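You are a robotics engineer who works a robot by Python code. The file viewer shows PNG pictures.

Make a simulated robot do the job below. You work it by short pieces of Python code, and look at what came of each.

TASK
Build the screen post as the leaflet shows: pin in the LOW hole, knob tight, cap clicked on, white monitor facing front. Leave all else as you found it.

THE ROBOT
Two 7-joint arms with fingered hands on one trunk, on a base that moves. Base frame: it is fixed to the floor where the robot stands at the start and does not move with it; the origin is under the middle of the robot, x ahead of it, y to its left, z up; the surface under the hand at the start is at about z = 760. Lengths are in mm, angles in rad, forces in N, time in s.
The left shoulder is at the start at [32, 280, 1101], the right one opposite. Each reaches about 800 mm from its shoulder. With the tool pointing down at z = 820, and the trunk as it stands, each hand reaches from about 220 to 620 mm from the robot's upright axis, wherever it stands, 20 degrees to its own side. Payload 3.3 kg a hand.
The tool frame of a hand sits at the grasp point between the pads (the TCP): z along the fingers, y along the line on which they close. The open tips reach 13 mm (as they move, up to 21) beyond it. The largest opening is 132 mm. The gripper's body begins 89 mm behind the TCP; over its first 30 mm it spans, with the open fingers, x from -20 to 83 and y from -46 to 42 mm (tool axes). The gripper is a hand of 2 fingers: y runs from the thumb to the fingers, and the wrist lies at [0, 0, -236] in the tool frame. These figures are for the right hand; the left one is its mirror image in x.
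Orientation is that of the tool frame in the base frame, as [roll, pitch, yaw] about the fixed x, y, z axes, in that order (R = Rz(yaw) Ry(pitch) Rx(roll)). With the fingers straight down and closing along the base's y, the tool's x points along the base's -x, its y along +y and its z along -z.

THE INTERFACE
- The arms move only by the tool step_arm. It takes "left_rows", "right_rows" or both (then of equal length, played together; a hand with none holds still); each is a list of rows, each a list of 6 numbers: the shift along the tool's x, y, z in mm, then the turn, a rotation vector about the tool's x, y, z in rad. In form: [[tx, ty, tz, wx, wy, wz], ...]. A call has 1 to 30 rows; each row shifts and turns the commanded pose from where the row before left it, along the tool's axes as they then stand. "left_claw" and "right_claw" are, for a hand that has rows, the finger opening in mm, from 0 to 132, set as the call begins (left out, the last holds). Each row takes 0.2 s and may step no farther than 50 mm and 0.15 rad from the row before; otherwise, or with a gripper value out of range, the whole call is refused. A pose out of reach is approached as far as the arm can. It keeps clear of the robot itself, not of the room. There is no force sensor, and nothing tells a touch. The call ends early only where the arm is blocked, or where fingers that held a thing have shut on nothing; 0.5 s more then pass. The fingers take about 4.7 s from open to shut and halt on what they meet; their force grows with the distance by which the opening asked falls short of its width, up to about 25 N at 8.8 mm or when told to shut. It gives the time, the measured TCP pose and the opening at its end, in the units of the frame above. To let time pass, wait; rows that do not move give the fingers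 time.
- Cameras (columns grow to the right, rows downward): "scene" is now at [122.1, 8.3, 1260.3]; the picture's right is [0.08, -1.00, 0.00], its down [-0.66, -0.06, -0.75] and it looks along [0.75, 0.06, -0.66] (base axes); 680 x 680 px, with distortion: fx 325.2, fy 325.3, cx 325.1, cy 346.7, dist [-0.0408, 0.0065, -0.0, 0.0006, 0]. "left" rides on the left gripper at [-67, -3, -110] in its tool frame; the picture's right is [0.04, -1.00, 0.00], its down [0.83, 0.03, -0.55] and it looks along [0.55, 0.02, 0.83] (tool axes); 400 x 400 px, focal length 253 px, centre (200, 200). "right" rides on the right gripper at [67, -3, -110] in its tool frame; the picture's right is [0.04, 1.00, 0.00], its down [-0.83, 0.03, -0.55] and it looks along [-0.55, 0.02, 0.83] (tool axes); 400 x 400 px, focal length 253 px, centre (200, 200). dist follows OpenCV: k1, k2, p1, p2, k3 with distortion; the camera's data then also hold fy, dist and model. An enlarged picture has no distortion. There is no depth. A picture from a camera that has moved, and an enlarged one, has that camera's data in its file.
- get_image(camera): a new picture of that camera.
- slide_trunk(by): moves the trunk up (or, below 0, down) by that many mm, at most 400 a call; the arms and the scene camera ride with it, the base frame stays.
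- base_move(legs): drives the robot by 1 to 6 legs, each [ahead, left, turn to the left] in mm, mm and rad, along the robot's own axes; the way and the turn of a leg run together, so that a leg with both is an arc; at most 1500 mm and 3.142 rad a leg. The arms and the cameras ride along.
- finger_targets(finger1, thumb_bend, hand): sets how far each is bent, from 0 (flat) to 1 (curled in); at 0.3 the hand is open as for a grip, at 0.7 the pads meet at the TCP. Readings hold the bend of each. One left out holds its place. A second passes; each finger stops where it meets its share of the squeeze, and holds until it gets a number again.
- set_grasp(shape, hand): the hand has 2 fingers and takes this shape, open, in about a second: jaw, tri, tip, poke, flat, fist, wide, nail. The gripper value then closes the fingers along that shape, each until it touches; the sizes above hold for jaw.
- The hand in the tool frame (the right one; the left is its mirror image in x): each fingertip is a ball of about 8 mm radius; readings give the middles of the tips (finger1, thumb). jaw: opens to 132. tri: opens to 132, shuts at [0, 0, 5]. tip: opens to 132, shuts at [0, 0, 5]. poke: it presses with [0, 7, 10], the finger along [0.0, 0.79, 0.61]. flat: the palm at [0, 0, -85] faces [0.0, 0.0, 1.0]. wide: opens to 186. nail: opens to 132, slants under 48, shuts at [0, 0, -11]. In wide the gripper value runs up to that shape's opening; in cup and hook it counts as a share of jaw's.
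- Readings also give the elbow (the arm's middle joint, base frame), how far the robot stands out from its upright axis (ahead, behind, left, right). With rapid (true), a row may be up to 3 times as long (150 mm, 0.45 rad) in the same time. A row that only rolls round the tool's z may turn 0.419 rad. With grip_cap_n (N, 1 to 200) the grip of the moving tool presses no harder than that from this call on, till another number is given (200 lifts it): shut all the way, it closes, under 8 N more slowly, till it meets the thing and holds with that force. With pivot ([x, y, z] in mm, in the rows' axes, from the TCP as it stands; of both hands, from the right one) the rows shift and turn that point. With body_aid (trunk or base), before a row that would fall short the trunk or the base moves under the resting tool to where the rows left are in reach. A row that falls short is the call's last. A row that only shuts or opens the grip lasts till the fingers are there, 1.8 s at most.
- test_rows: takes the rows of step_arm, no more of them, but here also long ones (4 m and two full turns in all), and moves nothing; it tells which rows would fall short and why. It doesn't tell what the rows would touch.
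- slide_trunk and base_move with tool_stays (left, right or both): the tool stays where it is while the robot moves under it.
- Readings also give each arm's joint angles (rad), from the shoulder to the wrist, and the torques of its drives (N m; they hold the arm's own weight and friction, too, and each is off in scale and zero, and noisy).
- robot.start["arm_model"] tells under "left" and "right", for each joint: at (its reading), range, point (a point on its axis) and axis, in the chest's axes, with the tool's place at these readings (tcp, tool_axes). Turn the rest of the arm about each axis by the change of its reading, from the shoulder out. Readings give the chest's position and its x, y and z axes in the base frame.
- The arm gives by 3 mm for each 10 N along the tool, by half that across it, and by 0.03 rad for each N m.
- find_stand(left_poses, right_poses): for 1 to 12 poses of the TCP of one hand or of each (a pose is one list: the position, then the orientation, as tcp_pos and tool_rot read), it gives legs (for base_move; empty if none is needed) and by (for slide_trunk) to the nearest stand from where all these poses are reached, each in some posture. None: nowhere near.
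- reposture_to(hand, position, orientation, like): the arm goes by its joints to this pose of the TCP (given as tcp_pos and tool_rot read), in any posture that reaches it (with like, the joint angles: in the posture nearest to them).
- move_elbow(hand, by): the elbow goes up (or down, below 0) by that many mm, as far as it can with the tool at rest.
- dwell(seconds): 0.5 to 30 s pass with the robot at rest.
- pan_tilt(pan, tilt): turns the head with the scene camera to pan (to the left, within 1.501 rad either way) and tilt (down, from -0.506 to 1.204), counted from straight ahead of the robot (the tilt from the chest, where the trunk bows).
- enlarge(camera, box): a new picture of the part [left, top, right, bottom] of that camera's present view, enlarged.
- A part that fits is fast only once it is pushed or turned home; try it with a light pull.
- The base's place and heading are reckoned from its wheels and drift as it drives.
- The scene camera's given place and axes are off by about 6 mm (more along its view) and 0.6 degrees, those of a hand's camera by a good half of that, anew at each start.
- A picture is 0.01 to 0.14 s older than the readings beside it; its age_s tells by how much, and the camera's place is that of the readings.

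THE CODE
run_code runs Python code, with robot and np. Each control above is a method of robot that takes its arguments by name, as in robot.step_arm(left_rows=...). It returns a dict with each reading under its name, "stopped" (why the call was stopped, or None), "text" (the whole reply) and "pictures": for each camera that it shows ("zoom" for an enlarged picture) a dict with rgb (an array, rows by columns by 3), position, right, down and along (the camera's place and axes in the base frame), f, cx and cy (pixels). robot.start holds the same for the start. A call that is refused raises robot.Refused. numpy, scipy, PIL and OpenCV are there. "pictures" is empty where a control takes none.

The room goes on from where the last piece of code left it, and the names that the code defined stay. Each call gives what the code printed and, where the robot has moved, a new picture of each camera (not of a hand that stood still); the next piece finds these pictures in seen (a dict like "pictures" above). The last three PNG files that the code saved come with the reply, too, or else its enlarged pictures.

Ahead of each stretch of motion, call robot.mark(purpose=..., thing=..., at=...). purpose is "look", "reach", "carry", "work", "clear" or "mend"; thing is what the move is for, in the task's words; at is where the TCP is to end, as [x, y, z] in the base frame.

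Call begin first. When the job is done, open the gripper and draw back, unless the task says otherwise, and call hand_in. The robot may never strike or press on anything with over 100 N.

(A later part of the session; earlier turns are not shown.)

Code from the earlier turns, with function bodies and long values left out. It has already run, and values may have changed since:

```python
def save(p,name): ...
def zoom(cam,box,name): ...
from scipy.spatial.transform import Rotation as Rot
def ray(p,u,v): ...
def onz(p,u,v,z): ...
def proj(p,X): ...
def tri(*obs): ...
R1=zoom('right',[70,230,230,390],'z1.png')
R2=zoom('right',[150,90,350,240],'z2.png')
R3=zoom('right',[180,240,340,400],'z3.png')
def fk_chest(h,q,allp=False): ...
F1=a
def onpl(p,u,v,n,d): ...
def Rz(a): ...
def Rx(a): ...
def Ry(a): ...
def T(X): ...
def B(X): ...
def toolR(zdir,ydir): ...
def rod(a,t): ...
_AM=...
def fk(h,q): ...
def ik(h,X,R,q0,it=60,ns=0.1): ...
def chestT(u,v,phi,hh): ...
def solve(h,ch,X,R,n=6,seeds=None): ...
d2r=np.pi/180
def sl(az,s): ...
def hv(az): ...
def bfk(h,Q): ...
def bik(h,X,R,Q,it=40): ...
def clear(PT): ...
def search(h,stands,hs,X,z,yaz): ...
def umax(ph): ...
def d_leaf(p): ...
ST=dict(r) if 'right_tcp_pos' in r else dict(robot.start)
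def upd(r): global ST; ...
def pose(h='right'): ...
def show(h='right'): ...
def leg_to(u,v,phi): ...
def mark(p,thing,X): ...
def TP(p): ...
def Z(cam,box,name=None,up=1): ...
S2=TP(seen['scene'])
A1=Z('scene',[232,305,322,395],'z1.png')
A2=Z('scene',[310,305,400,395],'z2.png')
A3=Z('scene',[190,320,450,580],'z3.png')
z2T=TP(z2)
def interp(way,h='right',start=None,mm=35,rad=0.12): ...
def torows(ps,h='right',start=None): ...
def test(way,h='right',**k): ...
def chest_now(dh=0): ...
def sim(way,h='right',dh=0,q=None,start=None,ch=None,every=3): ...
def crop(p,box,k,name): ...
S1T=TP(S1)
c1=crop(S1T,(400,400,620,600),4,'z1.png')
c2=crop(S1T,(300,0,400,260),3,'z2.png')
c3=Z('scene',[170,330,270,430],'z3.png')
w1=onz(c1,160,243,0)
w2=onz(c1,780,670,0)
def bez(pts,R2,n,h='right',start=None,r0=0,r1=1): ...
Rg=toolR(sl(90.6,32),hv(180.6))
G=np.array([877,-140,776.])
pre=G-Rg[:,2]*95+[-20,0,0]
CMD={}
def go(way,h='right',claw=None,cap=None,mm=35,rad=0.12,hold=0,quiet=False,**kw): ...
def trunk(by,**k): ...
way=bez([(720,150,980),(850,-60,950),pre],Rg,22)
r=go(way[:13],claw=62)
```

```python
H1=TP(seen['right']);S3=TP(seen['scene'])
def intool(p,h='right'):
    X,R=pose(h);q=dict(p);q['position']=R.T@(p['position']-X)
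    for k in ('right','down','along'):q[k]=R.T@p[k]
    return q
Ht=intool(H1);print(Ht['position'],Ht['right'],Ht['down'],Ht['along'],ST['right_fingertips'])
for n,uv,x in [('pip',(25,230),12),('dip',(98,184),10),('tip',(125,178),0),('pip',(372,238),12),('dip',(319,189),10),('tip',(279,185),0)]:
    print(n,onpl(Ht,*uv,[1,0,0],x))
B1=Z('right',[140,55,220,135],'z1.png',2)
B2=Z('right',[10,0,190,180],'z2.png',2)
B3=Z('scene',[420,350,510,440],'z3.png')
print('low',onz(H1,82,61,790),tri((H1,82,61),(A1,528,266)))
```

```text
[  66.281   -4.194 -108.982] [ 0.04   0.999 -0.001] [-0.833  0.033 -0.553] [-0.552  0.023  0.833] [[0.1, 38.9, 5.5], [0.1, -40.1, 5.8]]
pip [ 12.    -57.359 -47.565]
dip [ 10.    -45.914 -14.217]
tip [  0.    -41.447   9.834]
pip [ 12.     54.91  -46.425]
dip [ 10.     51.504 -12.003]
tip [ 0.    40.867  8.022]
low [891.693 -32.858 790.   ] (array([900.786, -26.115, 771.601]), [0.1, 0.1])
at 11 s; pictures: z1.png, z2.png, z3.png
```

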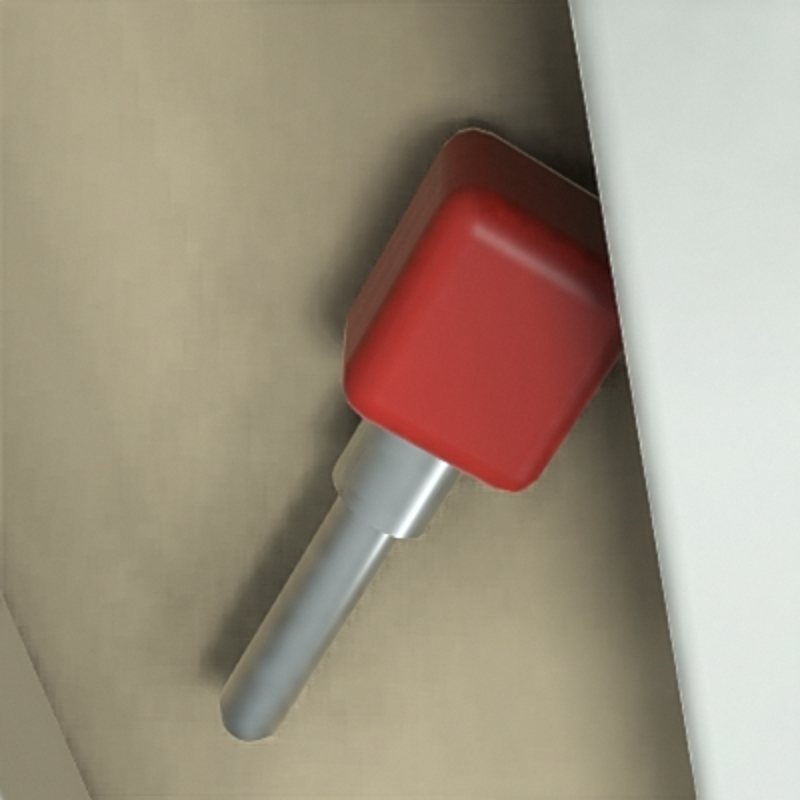

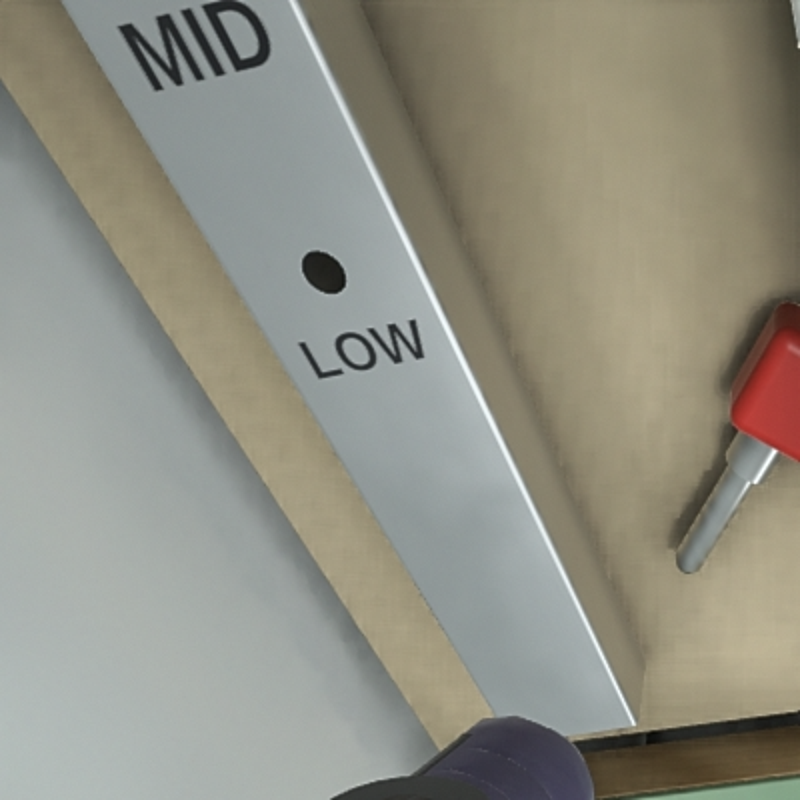

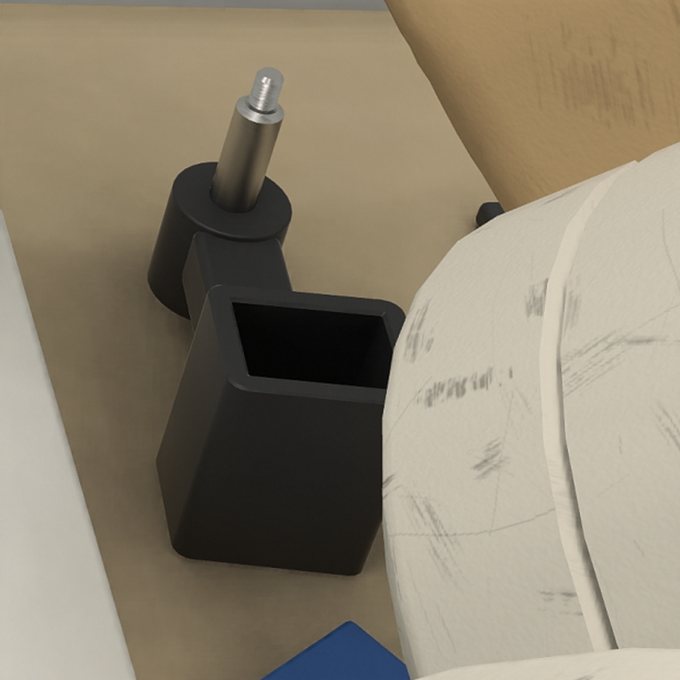

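```python
r=go(way[13:21])
H2=Z('right',[0,0,400,400])
C1=Z('right',[100,0,280,180],'z1.png',2)
C2=Z('right',[140,140,320,320],'z2.png',2)
C3=Z('scene',[290,290,400,400],'z3.png')
```

```text
t 13.1 right X [ 857.3 -180.1  865. ] z [-0.001  0.518 -0.855] y [-1.     0.003  0.003] w 61.8
  q [ 2.051  1.391 -2.229  0.895 -1.134  0.675 -0.969] tq [ 8.74 -7.07  3.2  -0.08  0.32  0.28 -0.1 ] elb [ 637. -360. 1158.] h 39 base [ 113.3 -128.3] 55.52
  err [0.6 0.  1.3] [ 0.03 -0.07  0.09]
at 13 s; pictures: scene, right, z1.png, z2.png, z3.png
```

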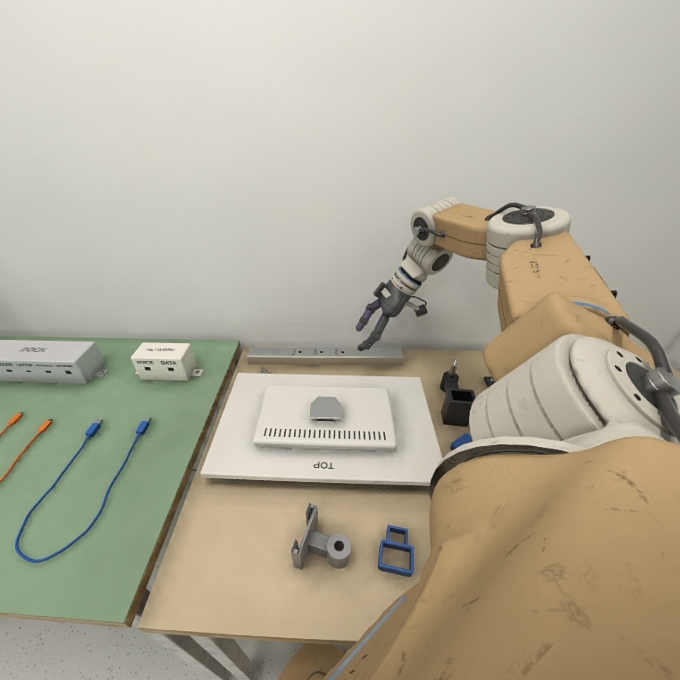

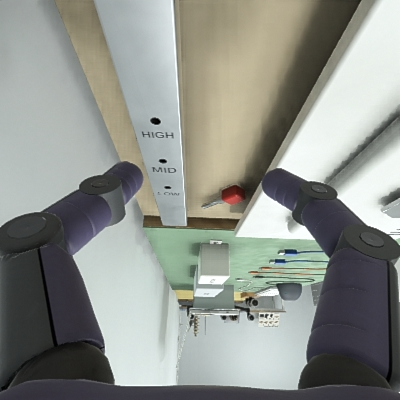

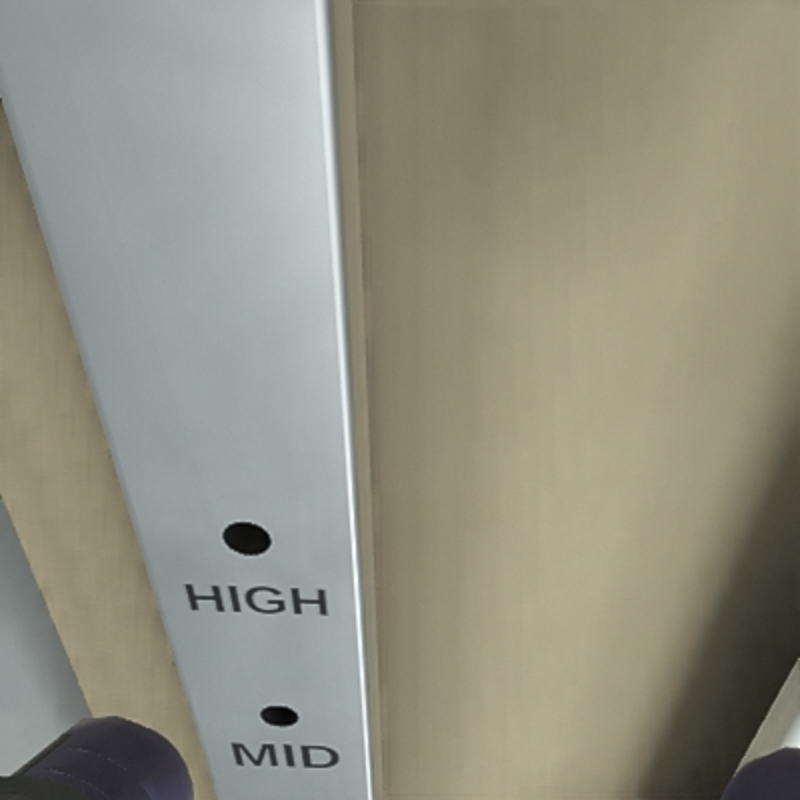

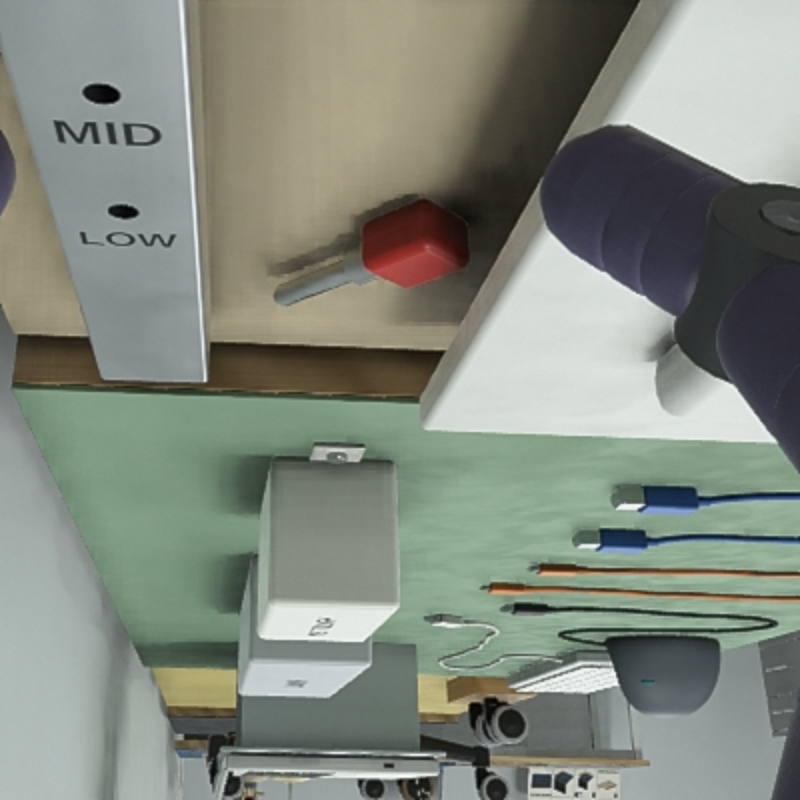

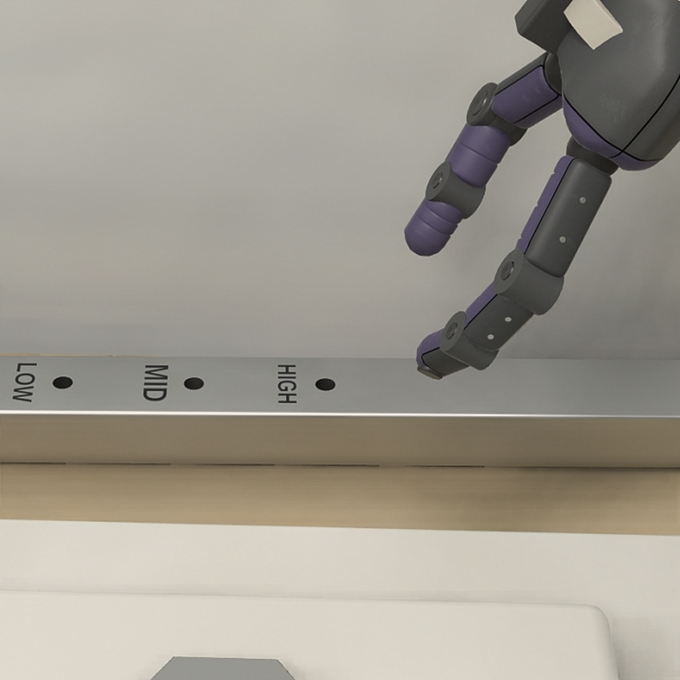

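```python
print('low',tri((B2,324,272),(C2,123.5,211.5)),tri((B2,324,272),(C2,123.5,211.5),(C3,62.5,383)))
print('post end front top',tri((B2,636,724),(C2,207,381)),tri((B2,636,724),(C2,207,381),(A1,115,299)))
print('pin tip',tri((B1,247,715),(C2,283,297)),tri((B1,247,715),(C2,283,297),(A1,226,391)))
print('mon corner',tri((H1,215,163),(C2,424,428)),tri((H1,215,163),(C2,424,428),(A1,45,417)))
print('high',tri((C1,247,538),(C3,325,384.5)),'mid',tri((C1,279.5,716),(C3,194,383.5)))
X,R=pose()
for t in ST['right_fingertips']: print(proj(C3,X+R@np.array(t)),proj(C2,X+R@np.array(t)),proj(C1,X+R@np.array(t)))
for z in (775,780,785,790): print(z,onz(C1,247,538,z),onz(C1,279.5,716,z),onz(C2,123.5,211.5,z),onz(C1,0,85,z),onz(C1,330,0,z))
```

```text
low (array([893.458, -30.553, 783.813]), [0.6, 0.6]) (array([893.778, -27.404, 779.484]), [2.8, 2.1, 3.1])
post end front top (array([874.06 , 105.232, 783.06 ]), [0.9, 0.9]) (array([874.036, 109.394, 778.972]), [2.5, 2.1, 3.1])
pin tip (array([847.335,  65.936, 764.814]), [0.8, 0.8]) (array([847.114,  69.487, 761.017]), [2.1, 1.8, 2.2])
mon corner (array([792.63 , 107.144, 798.315]), [1.0, 1.0]) (array([791.742, 110.945, 795.042]), [2.1, 1.8, 2.2])
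high (array([ 893.262, -137.783,  778.535]), [1.3, 1.3]) mid (array([892.76 , -82.107, 779.166]), [1.7, 1.7])
[442.214 335.311] [591.116 221.406] [768.916 843.606]
[428.632 217.812] [-68.222 196.169] [109.578 818.369]
775 [ 895.02  -132.323  775.   ] [895.036 -73.284 775.   ] [894.964 -14.519 775.   ] [ 915.5   -210.647  775.   ] [ 873.857 -221.552  775.   ]
780 [ 893.832 -137.819  780.   ] [893.848 -80.763 780.   ] [893.778 -23.973 780.   ] [ 913.624 -213.51   780.   ] [ 873.38  -224.049  780.   ]
785 [ 892.644 -143.314  785.   ] [892.659 -88.242 785.   ] [892.592 -33.426 785.   ] [ 911.748 -216.374  785.   ] [ 872.904 -226.546  785.   ]
790 [ 891.456 -148.809  790.   ] [891.47  -95.721 790.   ] [891.406 -42.88  790.   ] [ 909.872 -219.237  790.   ] [ 872.427 -229.042  790.   ]
at 13 s; pictures: none, as the robot has not moved
```

```python
from scipy.optimize import least_squares
STAND=1
def tag(p,cam,st,tp=None):
    p['cam']=cam;p['stand']=st
    if tp is not None:p['tool']=tp
    return p
R1T,R2T,R3T,F1T=[TP(p) for p in (R1,R2,R3,F1)]
for p in (R1T,R2T,R3T):tag(p,'right',0)
for p in (z2T,F1T,S1T):tag(p,'scene',0)
for p in (A1,A2,A3,S2,S3,B3,C3,c3):tag(p,'scene',1)
for p in (H1,B1,B2,H2,C1,C2):tag(p,'right',1)
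for p in (C1,C2,C3):p['tool']={'right':pose()}
_Z=Z
def Z(cam,box,name=None,up=1):
    return tag(_Z(cam,box,name,up),cam,STAND,{h:pose(h) for h in ('left','right')})
OBS={'low':[(B2,324,272),(C2,123.5,211.5),(C3,62.5,383),(A1,528,266),(z2T,208,124)],
'mid':[(C1,279.5,716),(C3,194,383.5),(A2,103,267),(z2T,265,119),(R3T,286.5,275.5)],
'high':[(C1,247,538),(C3,325,384.5),(A2,269,268),(z2T,321,114),(R3T,221,282)],
'pend':[(B2,636,724),(C2,207,381),(A1,115,299),(z2T,66,149)],
'pintip':[(B1,247,715),(C2,283,297),(A1,226,391)],
'monBL':[(H1,215,163),(C2,424,428),(A1,45,417),(z2T,55,185)],
'headhole':[(z2T,415,513),(R2T,229,178),(A3,402,555)],
'clipa':[(z2T,516,464),(R2T,105,243),(A3,535,501)],
'clipb':[(z2T,566,464),(R2T,57,243),(A3,589,510)],
'monBR':[(z2T,528,147),(R1T,269,277),(S3,421,377)],
'monTR':[(z2T,642,349),(R1T,166,35)],
'screw':[(c3,179,200),(C2,337,457),(H1,209,203)]}
ft=np.array(ST['right_fingertips'])
TOBS=[(C3,432,357,'right',ft[0],1.0),(C3,425,238,'right',ft[1],1.0),(C2,606,190,'right',ft[0],1.5),(C1,127,783,'right',ft[1],1.5)]
CAL={c:np.zeros(6) for c in ('scene','right','left')};SO={}
def fix(p,cal=None,so=None):
    cal=cal or CAL;so=SO if so is None else so
    d=cal[p['cam']];Rc=np.column_stack([p['right'],p['down'],p['along']])
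    pos=p['position']+Rc@d[3:];Rc=Rc@Rot.from_rotvec(d[:3]).as_matrix()
    if p['stand'] in so:
        o=so[p['stand']];pos=Rz(o[2])@pos+[o[0],o[1],0];Rc=Rz(o[2])@Rc
    q=dict(p);q['position']=pos;q['right'],q['down'],q['along']=Rc.T;return q
def ba(verbose=True):
    global CAL,SO,PTS
    names=list(OBS);sts=sorted({o[0]['stand'] for n in names for o in OBS[n]}-{STAND});cams=['scene','right','left']
    x0=np.r_[np.concatenate([CAL[c] for c in cams]),np.zeros(3*len(sts)),np.concatenate([tri(*OBS[n])[0] for n in names])]
    def un(x): return {c:x[6*i:6*i+6] for i,c in enumerate(cams)},{s_:x[18+3*i:21+3*i] for i,s_ in enumerate(sts)},x[18+3*len(sts):].reshape(-1,3)
    def res(x):
        cal,so,P=un(x);r=[cal['scene']/np.r_[[.008]*3,5,5,8],cal['right']/np.r_[[.005]*3,2.5,2.5,4],cal['left']/np.r_[[.005]*3,2.5,2.5,4]]
        for s_ in sts:r.append(so[s_]/[30,30,.04])
        cache={}
        def F(p):
            if id(p) not in cache:cache[id(p)]=fix(p,cal,so)
            return cache[id(p)]
        for n,X in zip(names,P):
            for p,u,v in OBS[n]:
                q=F(p);dist=np.linalg.norm(X-q['position']);sg=np.sqrt(1+(p['f']*np.hypot(0.001,0.4/dist))**2)
                r.append((proj(q,X)-[u,v])/sg)
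        for p,u,v,h,t,sg in TOBS:
            X,R=p['tool'][h];q=fix(p,cal,{});Y=X+R@t;r.append((proj(q,Y)-[u,v])/(p['f']*sg/np.linalg.norm(Y-q['position'])))
        return np.concatenate(r)
    o=least_squares(res,x0,loss='soft_l1',x_scale='jac');CAL,SO,P=un(o.x);PTS=dict(zip(names,P))
    print('rms',np.sqrt(np.mean(o.fun**2)).round(2),'max',np.abs(o.fun).max().round(1))
    for c in cams:print(c,(CAL[c][:3]/d2r).round(2),CAL[c][3:].round(1))
    print(SO)
    if verbose:
        for n in names:print(n,PTS[n].round(1))
ba()
print('post R',onz(fix(R3T),41,286,PTS['low'][2]),'table',onpl(fix(A1),126,363,[1,0,0],PTS['pend'][0]))
```

```text
rms 0.55 max 2.8
scene [0.45 0.42 0.39] [-1.7 -2.6  4. ]
right [ 0.04 -0.47  0.03] [-1.3  1.9 -1.5]
left [-0. -0. -0.] [ 0. -0. -0.]
{0: array([ 0.372,  6.133, -0.019])}
low [897.  -31.8 786.2]
mid [896.3 -87.4 786.4]
high [ 895.9 -142.9  786.6]
pend [878.4 103.8 785.3]
pintip [851.6  64.6 767.5]
monBL [796.9 106.1 800.7]
headhole [ 429.4 -121.   791.6]
clipa [ 470.2 -201.8  768.1]
clipb [ 464.9 -233.5  767.5]
monBR [ 788.9 -317.2  798.5]
monTR [ 523.3 -306.2  803.2]
screw [820.9 214.7 782. ]
post R [ 874.6   -298.083  786.169] table [878.386 103.641 757.84 ]
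at 13 s; pictures: none, as the robot has not moved
```

```python
Rg=toolR(sl(89.5,32),hv(179.5));G=np.array([896,-140,773.])-5*Rg[:,2]
mark('reach','post',G)
go(bez([G-Rg[:,2]*75,G-Rg[:,2]*50,G],Rg,8,r1=0.5))
D0=Z('right',[0,0,400,400],'z1.png')
D1=Z('scene',[290,290,400,400],'z2.png')
```

```text
t 15.2 right X [ 898.9 -142.9  777.9] z [ 0.002  0.534 -0.846] y [-1.     0.005  0.001] w 61.8
  q [ 1.33   1.03  -2.138  0.316 -0.463  1.126 -0.579] tq [11.94  2.48  1.09 -1.49  0.28  0.14 -0.2 ] elb [ 651. -267. 1080.] h 40 base [ 113.3 -128.3] 55.52
  err [ 3.  -0.2  0.7] [0.26 0.03 0.22]
at 15 s; pictures: scene, right, z1.png, z2.png
```

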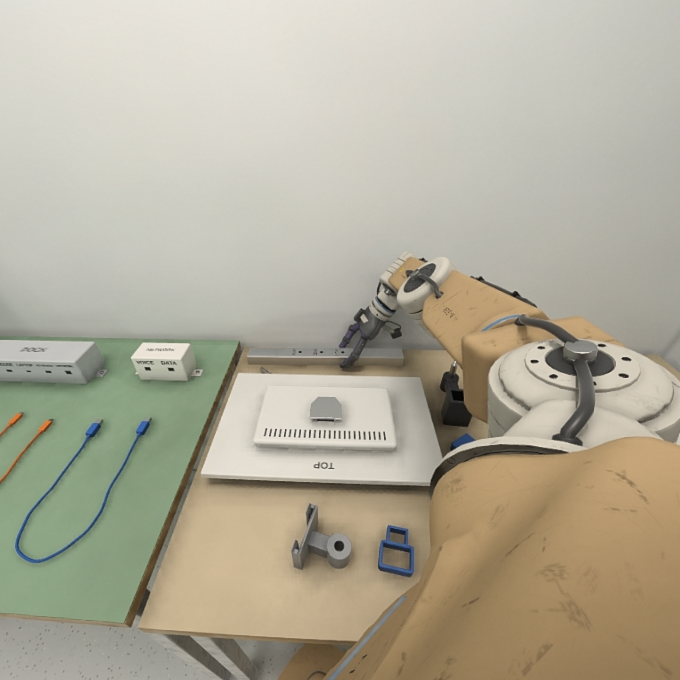

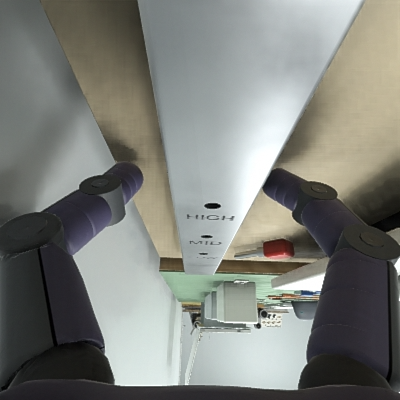

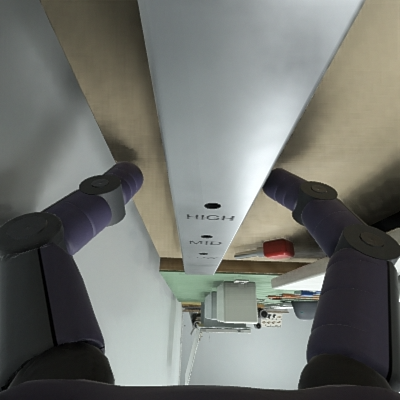

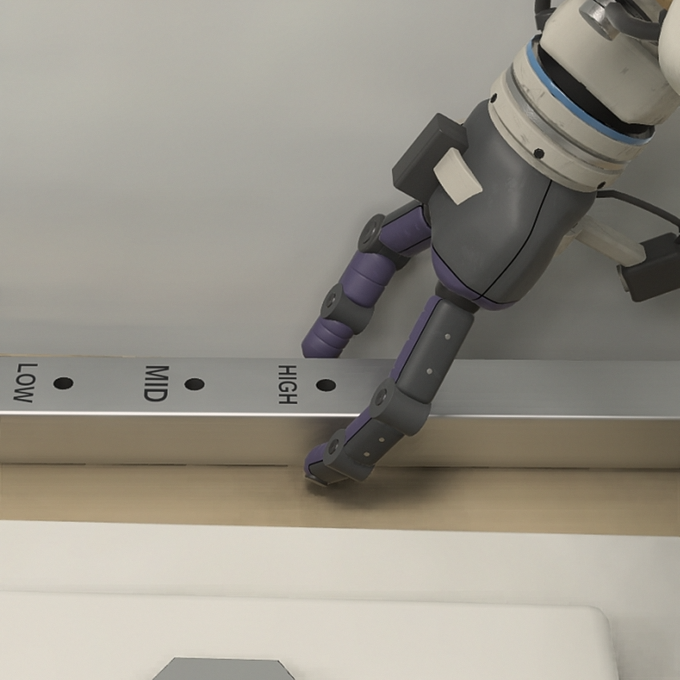

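```python
OBS['high'].append((D0,212,206));OBS['mid'].append((D0,206.5,236.3));OBS['low'].append((D0,203,254))
hp=onz(fix(D0),212,206,786.5);print(hp)
du=float(np.clip(hp[0]-pose()[0][0],-7,0))
go([(G+[du,0,-0.5],Rg)],claw=0,hold=6)
print(ST['right_fingertips'],ST['right_bend'])
D2=Z('right',[0,0,400,400],'z1.png')
mark('carry','post',G+[0,0,45])
go([(G+[du,0,45],Rg)],mm=12)
D3=Z('scene',[235,250,425,440],'z2.png')
```

```text
[ 895.978 -141.332  786.5  ]
t 17.5 right X [ 895.6 -142.8  778.4] z [ 0.002  0.533 -0.846] y [-1.     0.006  0.001] w 34.7
  q [ 1.367  1.066 -2.098  0.394 -0.564  1.054 -0.667] tq [13.08  2.32  1.96 -1.73  0.39  0.41 -0.2 ] elb [ 648. -272. 1086.] h 40 base [ 113.3 -128.3] 55.52
  err [ 2.6 -0.2  1.7] [0.2  0.08 0.14]
[[-0.3, 25.0, 5.3], [0.0, -22.6, 3.8]] [0.59, 0.6]
t 18.8 right X [ 895.2 -144.1  824.8] z [ 0.006  0.53  -0.848] y [-1.     0.008 -0.002] w 34.7
  q [ 1.614  1.122 -2.183  0.504 -0.798  0.995 -0.805] tq [12.72 -1.93  2.2  -1.57  0.57  0.61 -0.14] elb [ 655. -283. 1126.] h 40 base [ 113.3 -128.3] 55.52
  err [ 2.2 -1.4  2.6] [ 0.03 -0.13  0.07]
at 19 s; pictures: scene, right, z1.png, z2.png
```

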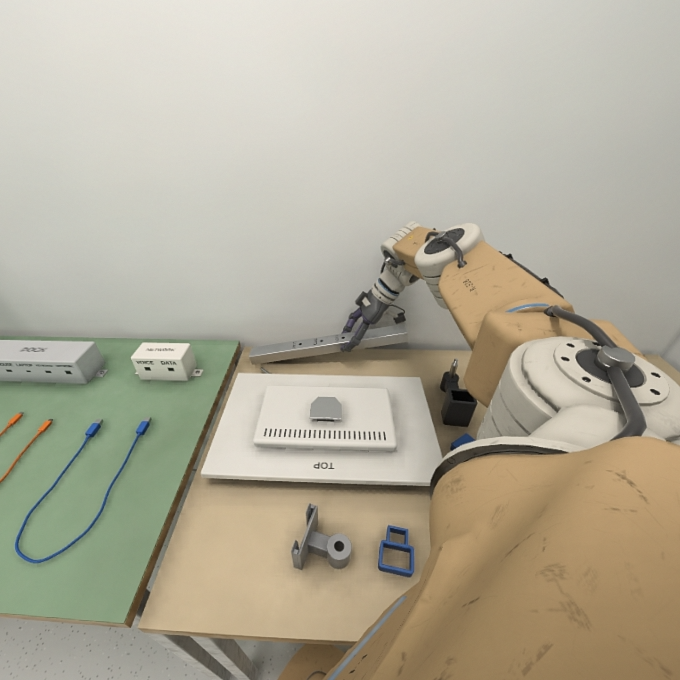

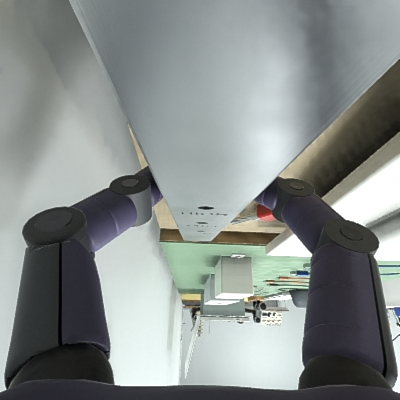

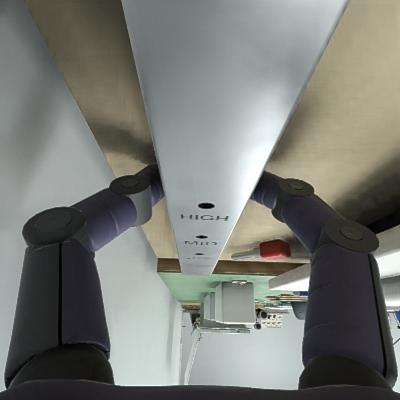

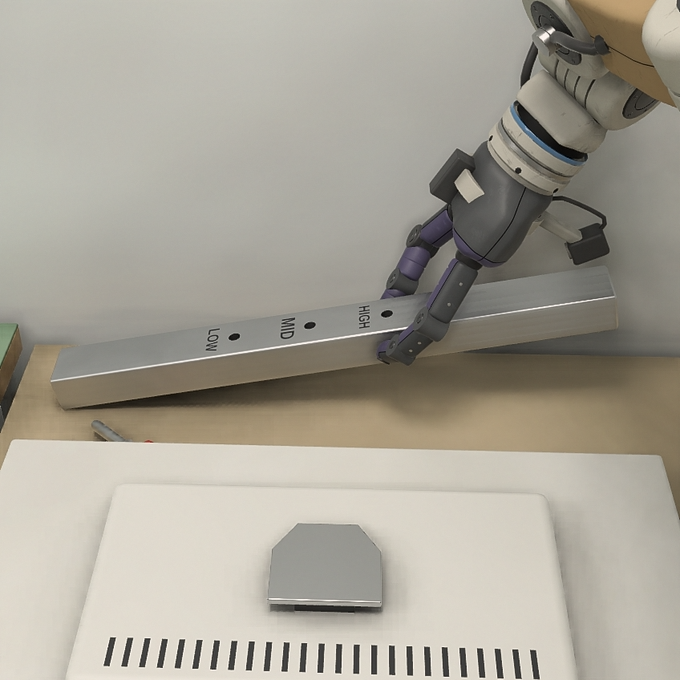

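```python
def lift_path(v1,u1,rel=50,n=24):
    out=[]
    for i in range(1,n+1):
        t=i/n;th=11+79*t;z=757+244*np.sin(th*d2r)+15*np.cos(th*d2r)+20*t**4
        el=th+47+(rel-47)*min(1,3*t)
        R=toolR([0,np.cos(el*d2r),-np.sin(el*d2r)],hv(180))
        s_=np.clip((t-0.35)/0.65,0,1)
        out.append((np.array([893+(u1-893)*s_,-140+(v1+140)*t,z])-5*R[:,2],R,49))
    return out
w=lift_path(-290,862)
q=sim(w,every=2)
r=robot.test_rows(right_rows=torows(interp(w)));print(r['text'])
```

```text
0 [ 893. -149.  836.] [ 1.67  1.06 -2.27  0.44 -0.9   1.02 -0.86] e0.0 elb [ 658. -267. 1129.] clr 71
2 [ 893. -161.  863.] [ 1.81  0.98 -2.49  0.42 -1.01  1.04 -0.87] e0.0 elb [ 658. -250. 1151.] clr 82
3 [ 893. -166.  875.] [ 1.85  0.93 -2.57  0.4  -1.05  1.08 -0.87] e21.5 elb [ 656. -238. 1159.] clr 88
4 [ 893. -172.  888.] [ 1.9   0.89 -2.57  0.39 -1.08  1.12 -0.87] e87.8 elb [ 654. -227. 1171.] clr 94
5 [ 893. -178.  900.] [ 1.99  0.86 -2.57  0.43 -1.11  1.14 -0.87] e163.4 elb [ 650. -221. 1191.] clr 102
6 [ 893. -184.  911.] [ 2.1   0.82 -2.57  0.5  -1.17  1.16 -0.89] e241.3 elb [ 644. -218. 1215.] clr 111
7 [ 893. -190.  922.] [ 2.2   0.79 -2.57  0.56 -1.23  1.17 -0.93] e311.4 elb [ 636. -216. 1239.] clr 116
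8 [ 892. -196.  933.] [ 2.28  0.75 -2.57  0.61 -1.3   1.17 -0.97] e360.2 elb [ 628. -215. 1258.] clr 120
9 [ 890. -202.  943.] [ 2.35  0.72 -2.57  0.67 -1.36  1.17 -1.01] e401.7 elb [ 620. -213. 1275.] clr 123
10 [ 888. -208.  952.] [ 2.41  0.68 -2.57  0.73 -1.4   1.19 -1.04] e449.6 elb [ 610. -212. 1291.] clr 127
11 [ 886. -214.  961.] [ 2.5   0.64 -2.57  0.82 -1.43  1.22 -1.05] e508.2 elb [ 597. -215. 1311.] clr 131
12 [ 884. -220.  969.] [ 2.61  0.6  -2.57  0.93 -1.46  1.25 -1.08] e567.8 elb [ 580. -223. 1334.] clr 131
13 [ 882. -226.  977.] [ 2.69  0.56 -2.57  1.04 -1.47  1.28 -1.1 ] e618.0 elb [ 563. -228. 1352.] clr 131
14 [ 880. -232.  984.] [ 2.71  0.52 -2.57  1.08 -1.47  1.29 -1.12] e644.3 elb [ 553. -223. 1360.] clr 131
15 [ 878. -238.  991.] [ 2.71  0.48 -2.57  1.1  -1.47  1.29 -1.14] e658.5 elb [ 546. -216. 1364.] clr 131
16 [ 876. -244.  997.] [ 2.67  0.49 -2.57  1.09 -1.47  1.08 -1.2 ] e602.6 elb [ 553. -211. 1358.] clr 131
17 [ 874. -250. 1002.] [ 2.41  0.52 -2.57  0.83 -1.47  0.66 -1.09] e414.8 elb [ 587. -175. 1309.] clr 131
18 [ 872. -256. 1007.] [ 2.32  0.43 -2.57  0.66 -1.47  0.9  -1.2 ] e508.3 elb [ 581. -143. 1296.] clr 131
19 [ 870. -262. 1012.] [ 2.35  0.42 -2.57  0.73 -1.47  0.78 -1.2 ] e500.7 elb [ 576. -145. 1304.] clr 131
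20 [ 868. -268. 1016.] [ 2.3   0.39 -2.57  0.68 -1.47  0.76 -1.21] e510.9 elb [ 575. -131. 1295.] clr 131
21 [ 866. -274. 1019.] [ 2.28  0.37 -2.57  0.69 -1.47  0.73 -1.2 ] e519.1 elb [ 572. -125. 1292.] clr 131
22 [ 864. -280. 1022.] [ 2.26  0.35 -2.57  0.68 -1.47  0.7  -1.2 ] e527.7 elb [ 571. -117. 1287.] clr 131
23 [ 862. -286. 1024.] [ 2.23  0.33 -2.57  0.68 -1.47  0.66 -1.19] e535.7 elb [ 569. -110. 1282.] clr 131
right hand would fall short: row 5, 6, 7, 8, 9, 10, 11, 12, 14, 17, 21, 23, 24 (row 5: joint 3 at its end (1 is at the shoulder); short by 14.0 mm and 0.07 rad; another posture of the arm reaches the last pose; with body_aid the robot looks for a place from which the rows are in reach)
right fingertips at the last pose, as now bent (base frame): [[879.0, -94.0, 1020.0], [926.0, -83.0, 1020.0]]
at 19 s; pictures: scene
```

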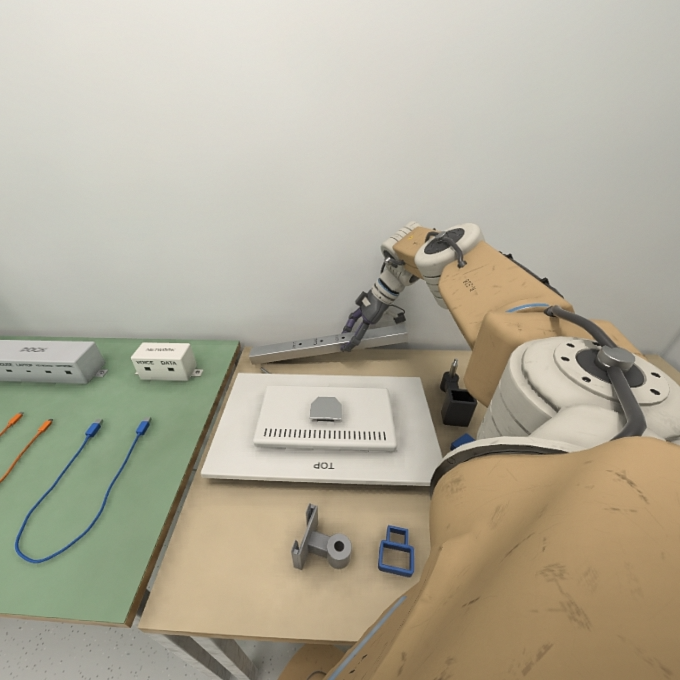

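```python
def manifold(h,X,R,ch=None,j3s=np.arange(-2.5,1.6,0.25),q7s=(-2,0,2)):
    c,Rc=ch or chest_now();m=_AM[h]
    seeds=[[j1,j2,j3,j4,-0.5,j6,j7] for j3 in j3s for j1,j2 in ((1.5,1.0),(0.5,0.7)) for j4 in (0.6,1.5) for j6 in (-1,1) for j7 in q7s]
    Q=np.array(seeds);Xc=Rc.T@(np.array(X)-c);RR=Rc.T@R
    for k in range(51):
        x,r,P,A=bfk(h,Q);e=np.c_[(Xc-x)/200,Rot.from_matrix(RR@r.transpose(0,2,1)).as_rotvec()]
        if k==50:break
        JT=np.concatenate([np.cross(A,x[:,None]-P)/200,A],2);JT[:,2]=0;J=JT.transpose(0,2,1)
        dq=(JT@np.linalg.solve(J@JT+0.001*np.eye(6),e[...,None]))[...,0];dq*=np.minimum(1,0.3/(np.abs(dq).max(1)+1e-9))[:,None]
        Q=np.clip(Q+dq,m['lo'],m['hi'])
    ok=200*np.linalg.norm(e,axis=1)<1;PT=P@Rc.T+c;out=[]
    for q,p in zip(Q[ok],PT[ok]):
        if not any(np.abs(q-o[0]).max()<0.1 for o in out):out.append((q,p))
    return out
for q,p in manifold('right',*pose()): print(q.round(2),p[3].round(),round(clear(p[None])[0]))
for i in (3,7,11,15,19,23):
    print(i,[(round(q[2],2),round(clear(p[None])[0])) for q,p in manifold('right',*w[i][:2])].__repr__().replace('np.float64',''))
for q,p in manifold('right',*w[23][:2]): print(q.round(2),p[3].round(),round(clear(p[None])[0]))
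```

```text
[ 1.77  1.17 -2.5   0.7  -0.43  0.99 -0.47] [ 655. -305. 1137.] 64
[ 1.64  1.13 -2.25  0.54 -0.71  1.   -0.72] [ 657. -288. 1124.] 63
[ 1.02  0.94  1.    0.2  -0.88 -1.47 -2.47] [ 647. -294. 1065.] 34
[ 0.97  0.64  1.    0.74  0.27 -1.78  2.81] [ 629. -222. 1020.] 54
3 [((-0.25), 97), ((0.0), 94), ((0.25), 90), ((0.5), 63), ((0.5), 60), ((0.75), 54)]
7 [((-0.5), 115), ((-0.25), 114), ((0.0), 108), ((0.25), 80), ((0.5), 74)]
11 [((-0.75), 120), ((-0.5), 122), ((0.0), 94)]
15 []
19 []
23 []
at 19 s; pictures: none, as the robot has not moved
```

```python
mark('mend','post',G+[du,0,0])
go([(G+[du,0,0],Rg)],mm=12,quiet=True)
go([(G+[du,0,0],Rg)],claw=54,quiet=True)
E0=Z('right',[150,180,270,300],'z1.png',2)
E1=Z('scene',[235,250,425,440],'z2.png')
```

```text
err [ 1.6 -0.3  1.5] [0.26 0.12 0.17]
  err [ 1.3 -1.7  2.3] [0.26 0.03 0.11]
at 21 s; pictures: scene, right, z1.png, z2.png
```

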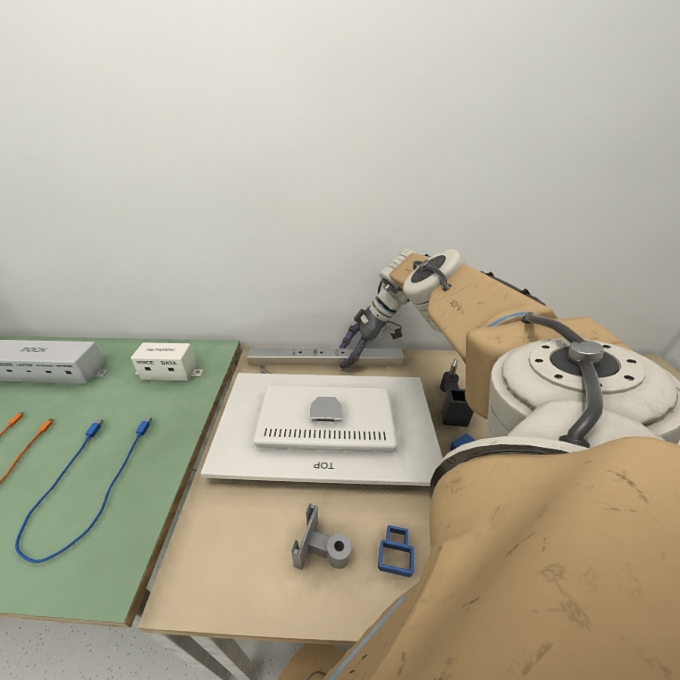

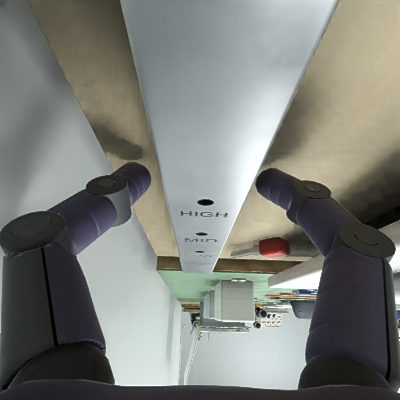

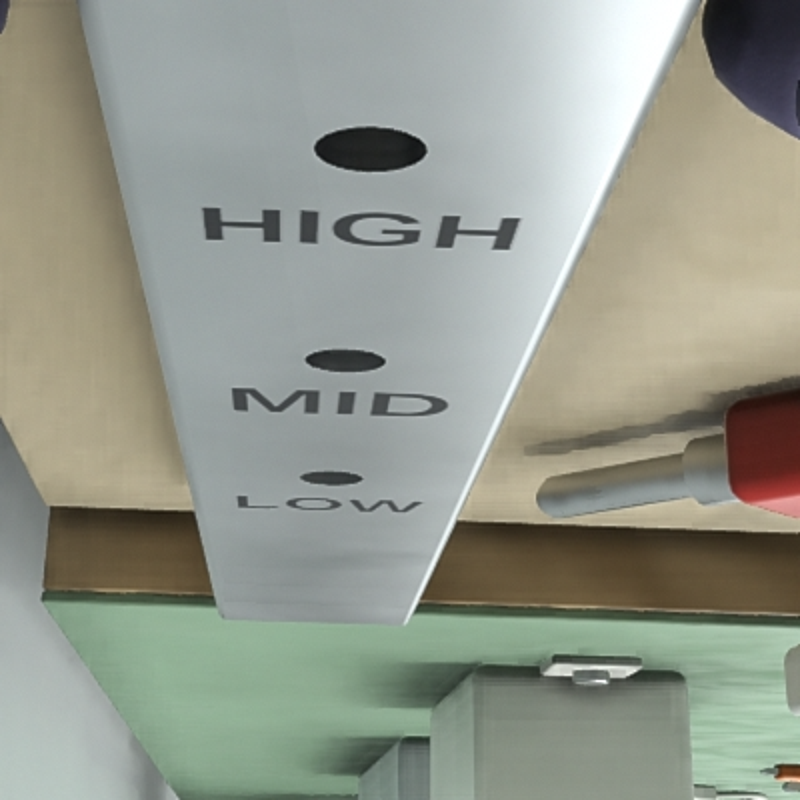

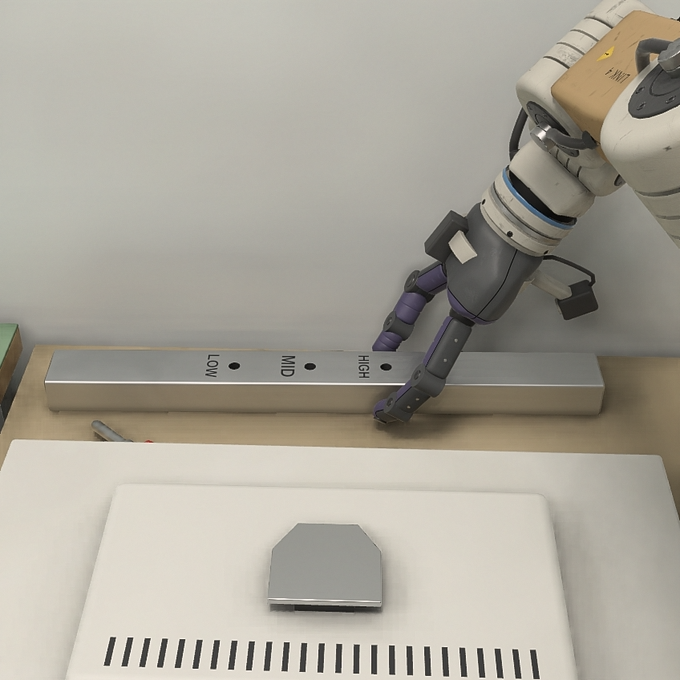

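```python
f_=fix(E0);hp=onz(f_,370.5,149,786.5);print(hp,onz(f_,345,360.5,786.5),onz(f_,331,478,786.5),onz(f_,220,618,786.5),onz(f_,407,625,786.5))
X,R=pose();ball=X+5*R[:,2];print(ball)
G2=G+[du,hp[1]+38-ball[1],-2]
mark('reach','post',G2)
go([(G2,Rg)],mm=14,quiet=True)
go([(G2,Rg)],claw=0,hold=2)
print(ST['right_fingertips'])
mark('carry','post',G2+[0,0,45])
go([(G2+[0,0,10],Rg,5),(G2+[-4,0,45],Rg,12)])
D3=Z('scene',[235,250,425,440],'z2.png')
```

```text
[ 894.555 -139.857  786.5  ] [894.977 -83.233 786.5  ] [895.374 -26.865 786.5  ] [916.113 106.809 786.5  ] [876.558 109.313 786.5  ]
[ 894.308 -141.696  775.272]
  err [ 2.1 -0.1  1.1] [0.14 0.03 0.16]
t 23.8 right X [ 894.9 -102.3  776.5] z [ 0.003  0.533 -0.846] y [-1.     0.007  0.001] w 35.6
  q [ 1.375  0.983 -2.1    0.367 -0.553  1.028 -0.604] tq [13.19  1.82  1.08 -1.79  0.39  0.21 -0.16] elb [ 650. -245. 1085.] h 40 base [ 113.3 -128.3] 55.52
  err [1.9 0.5 1.3] [0.2  0.03 0.11]
[[0.4, 25.6, 4.7], [-0.3, -24.1, 4.3]]
t 25.3 right X [ 890.9 -102.4  823.2] z [ 0.005  0.531 -0.847] y [-1.     0.007 -0.001] w 35.6
  q [ 1.604  1.075 -2.101  0.548 -0.817  0.901 -0.761] tq [14.24 -1.8   2.46 -1.29  0.64  0.61 -0.13] elb [ 655. -270. 1125.] h 40 base [ 113.3 -128.3] 55.52
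  err [1.9 0.4 3. ] [ 0.09 -0.08  0.1 ]
at 25 s; pictures: scene, right, z2.png
```

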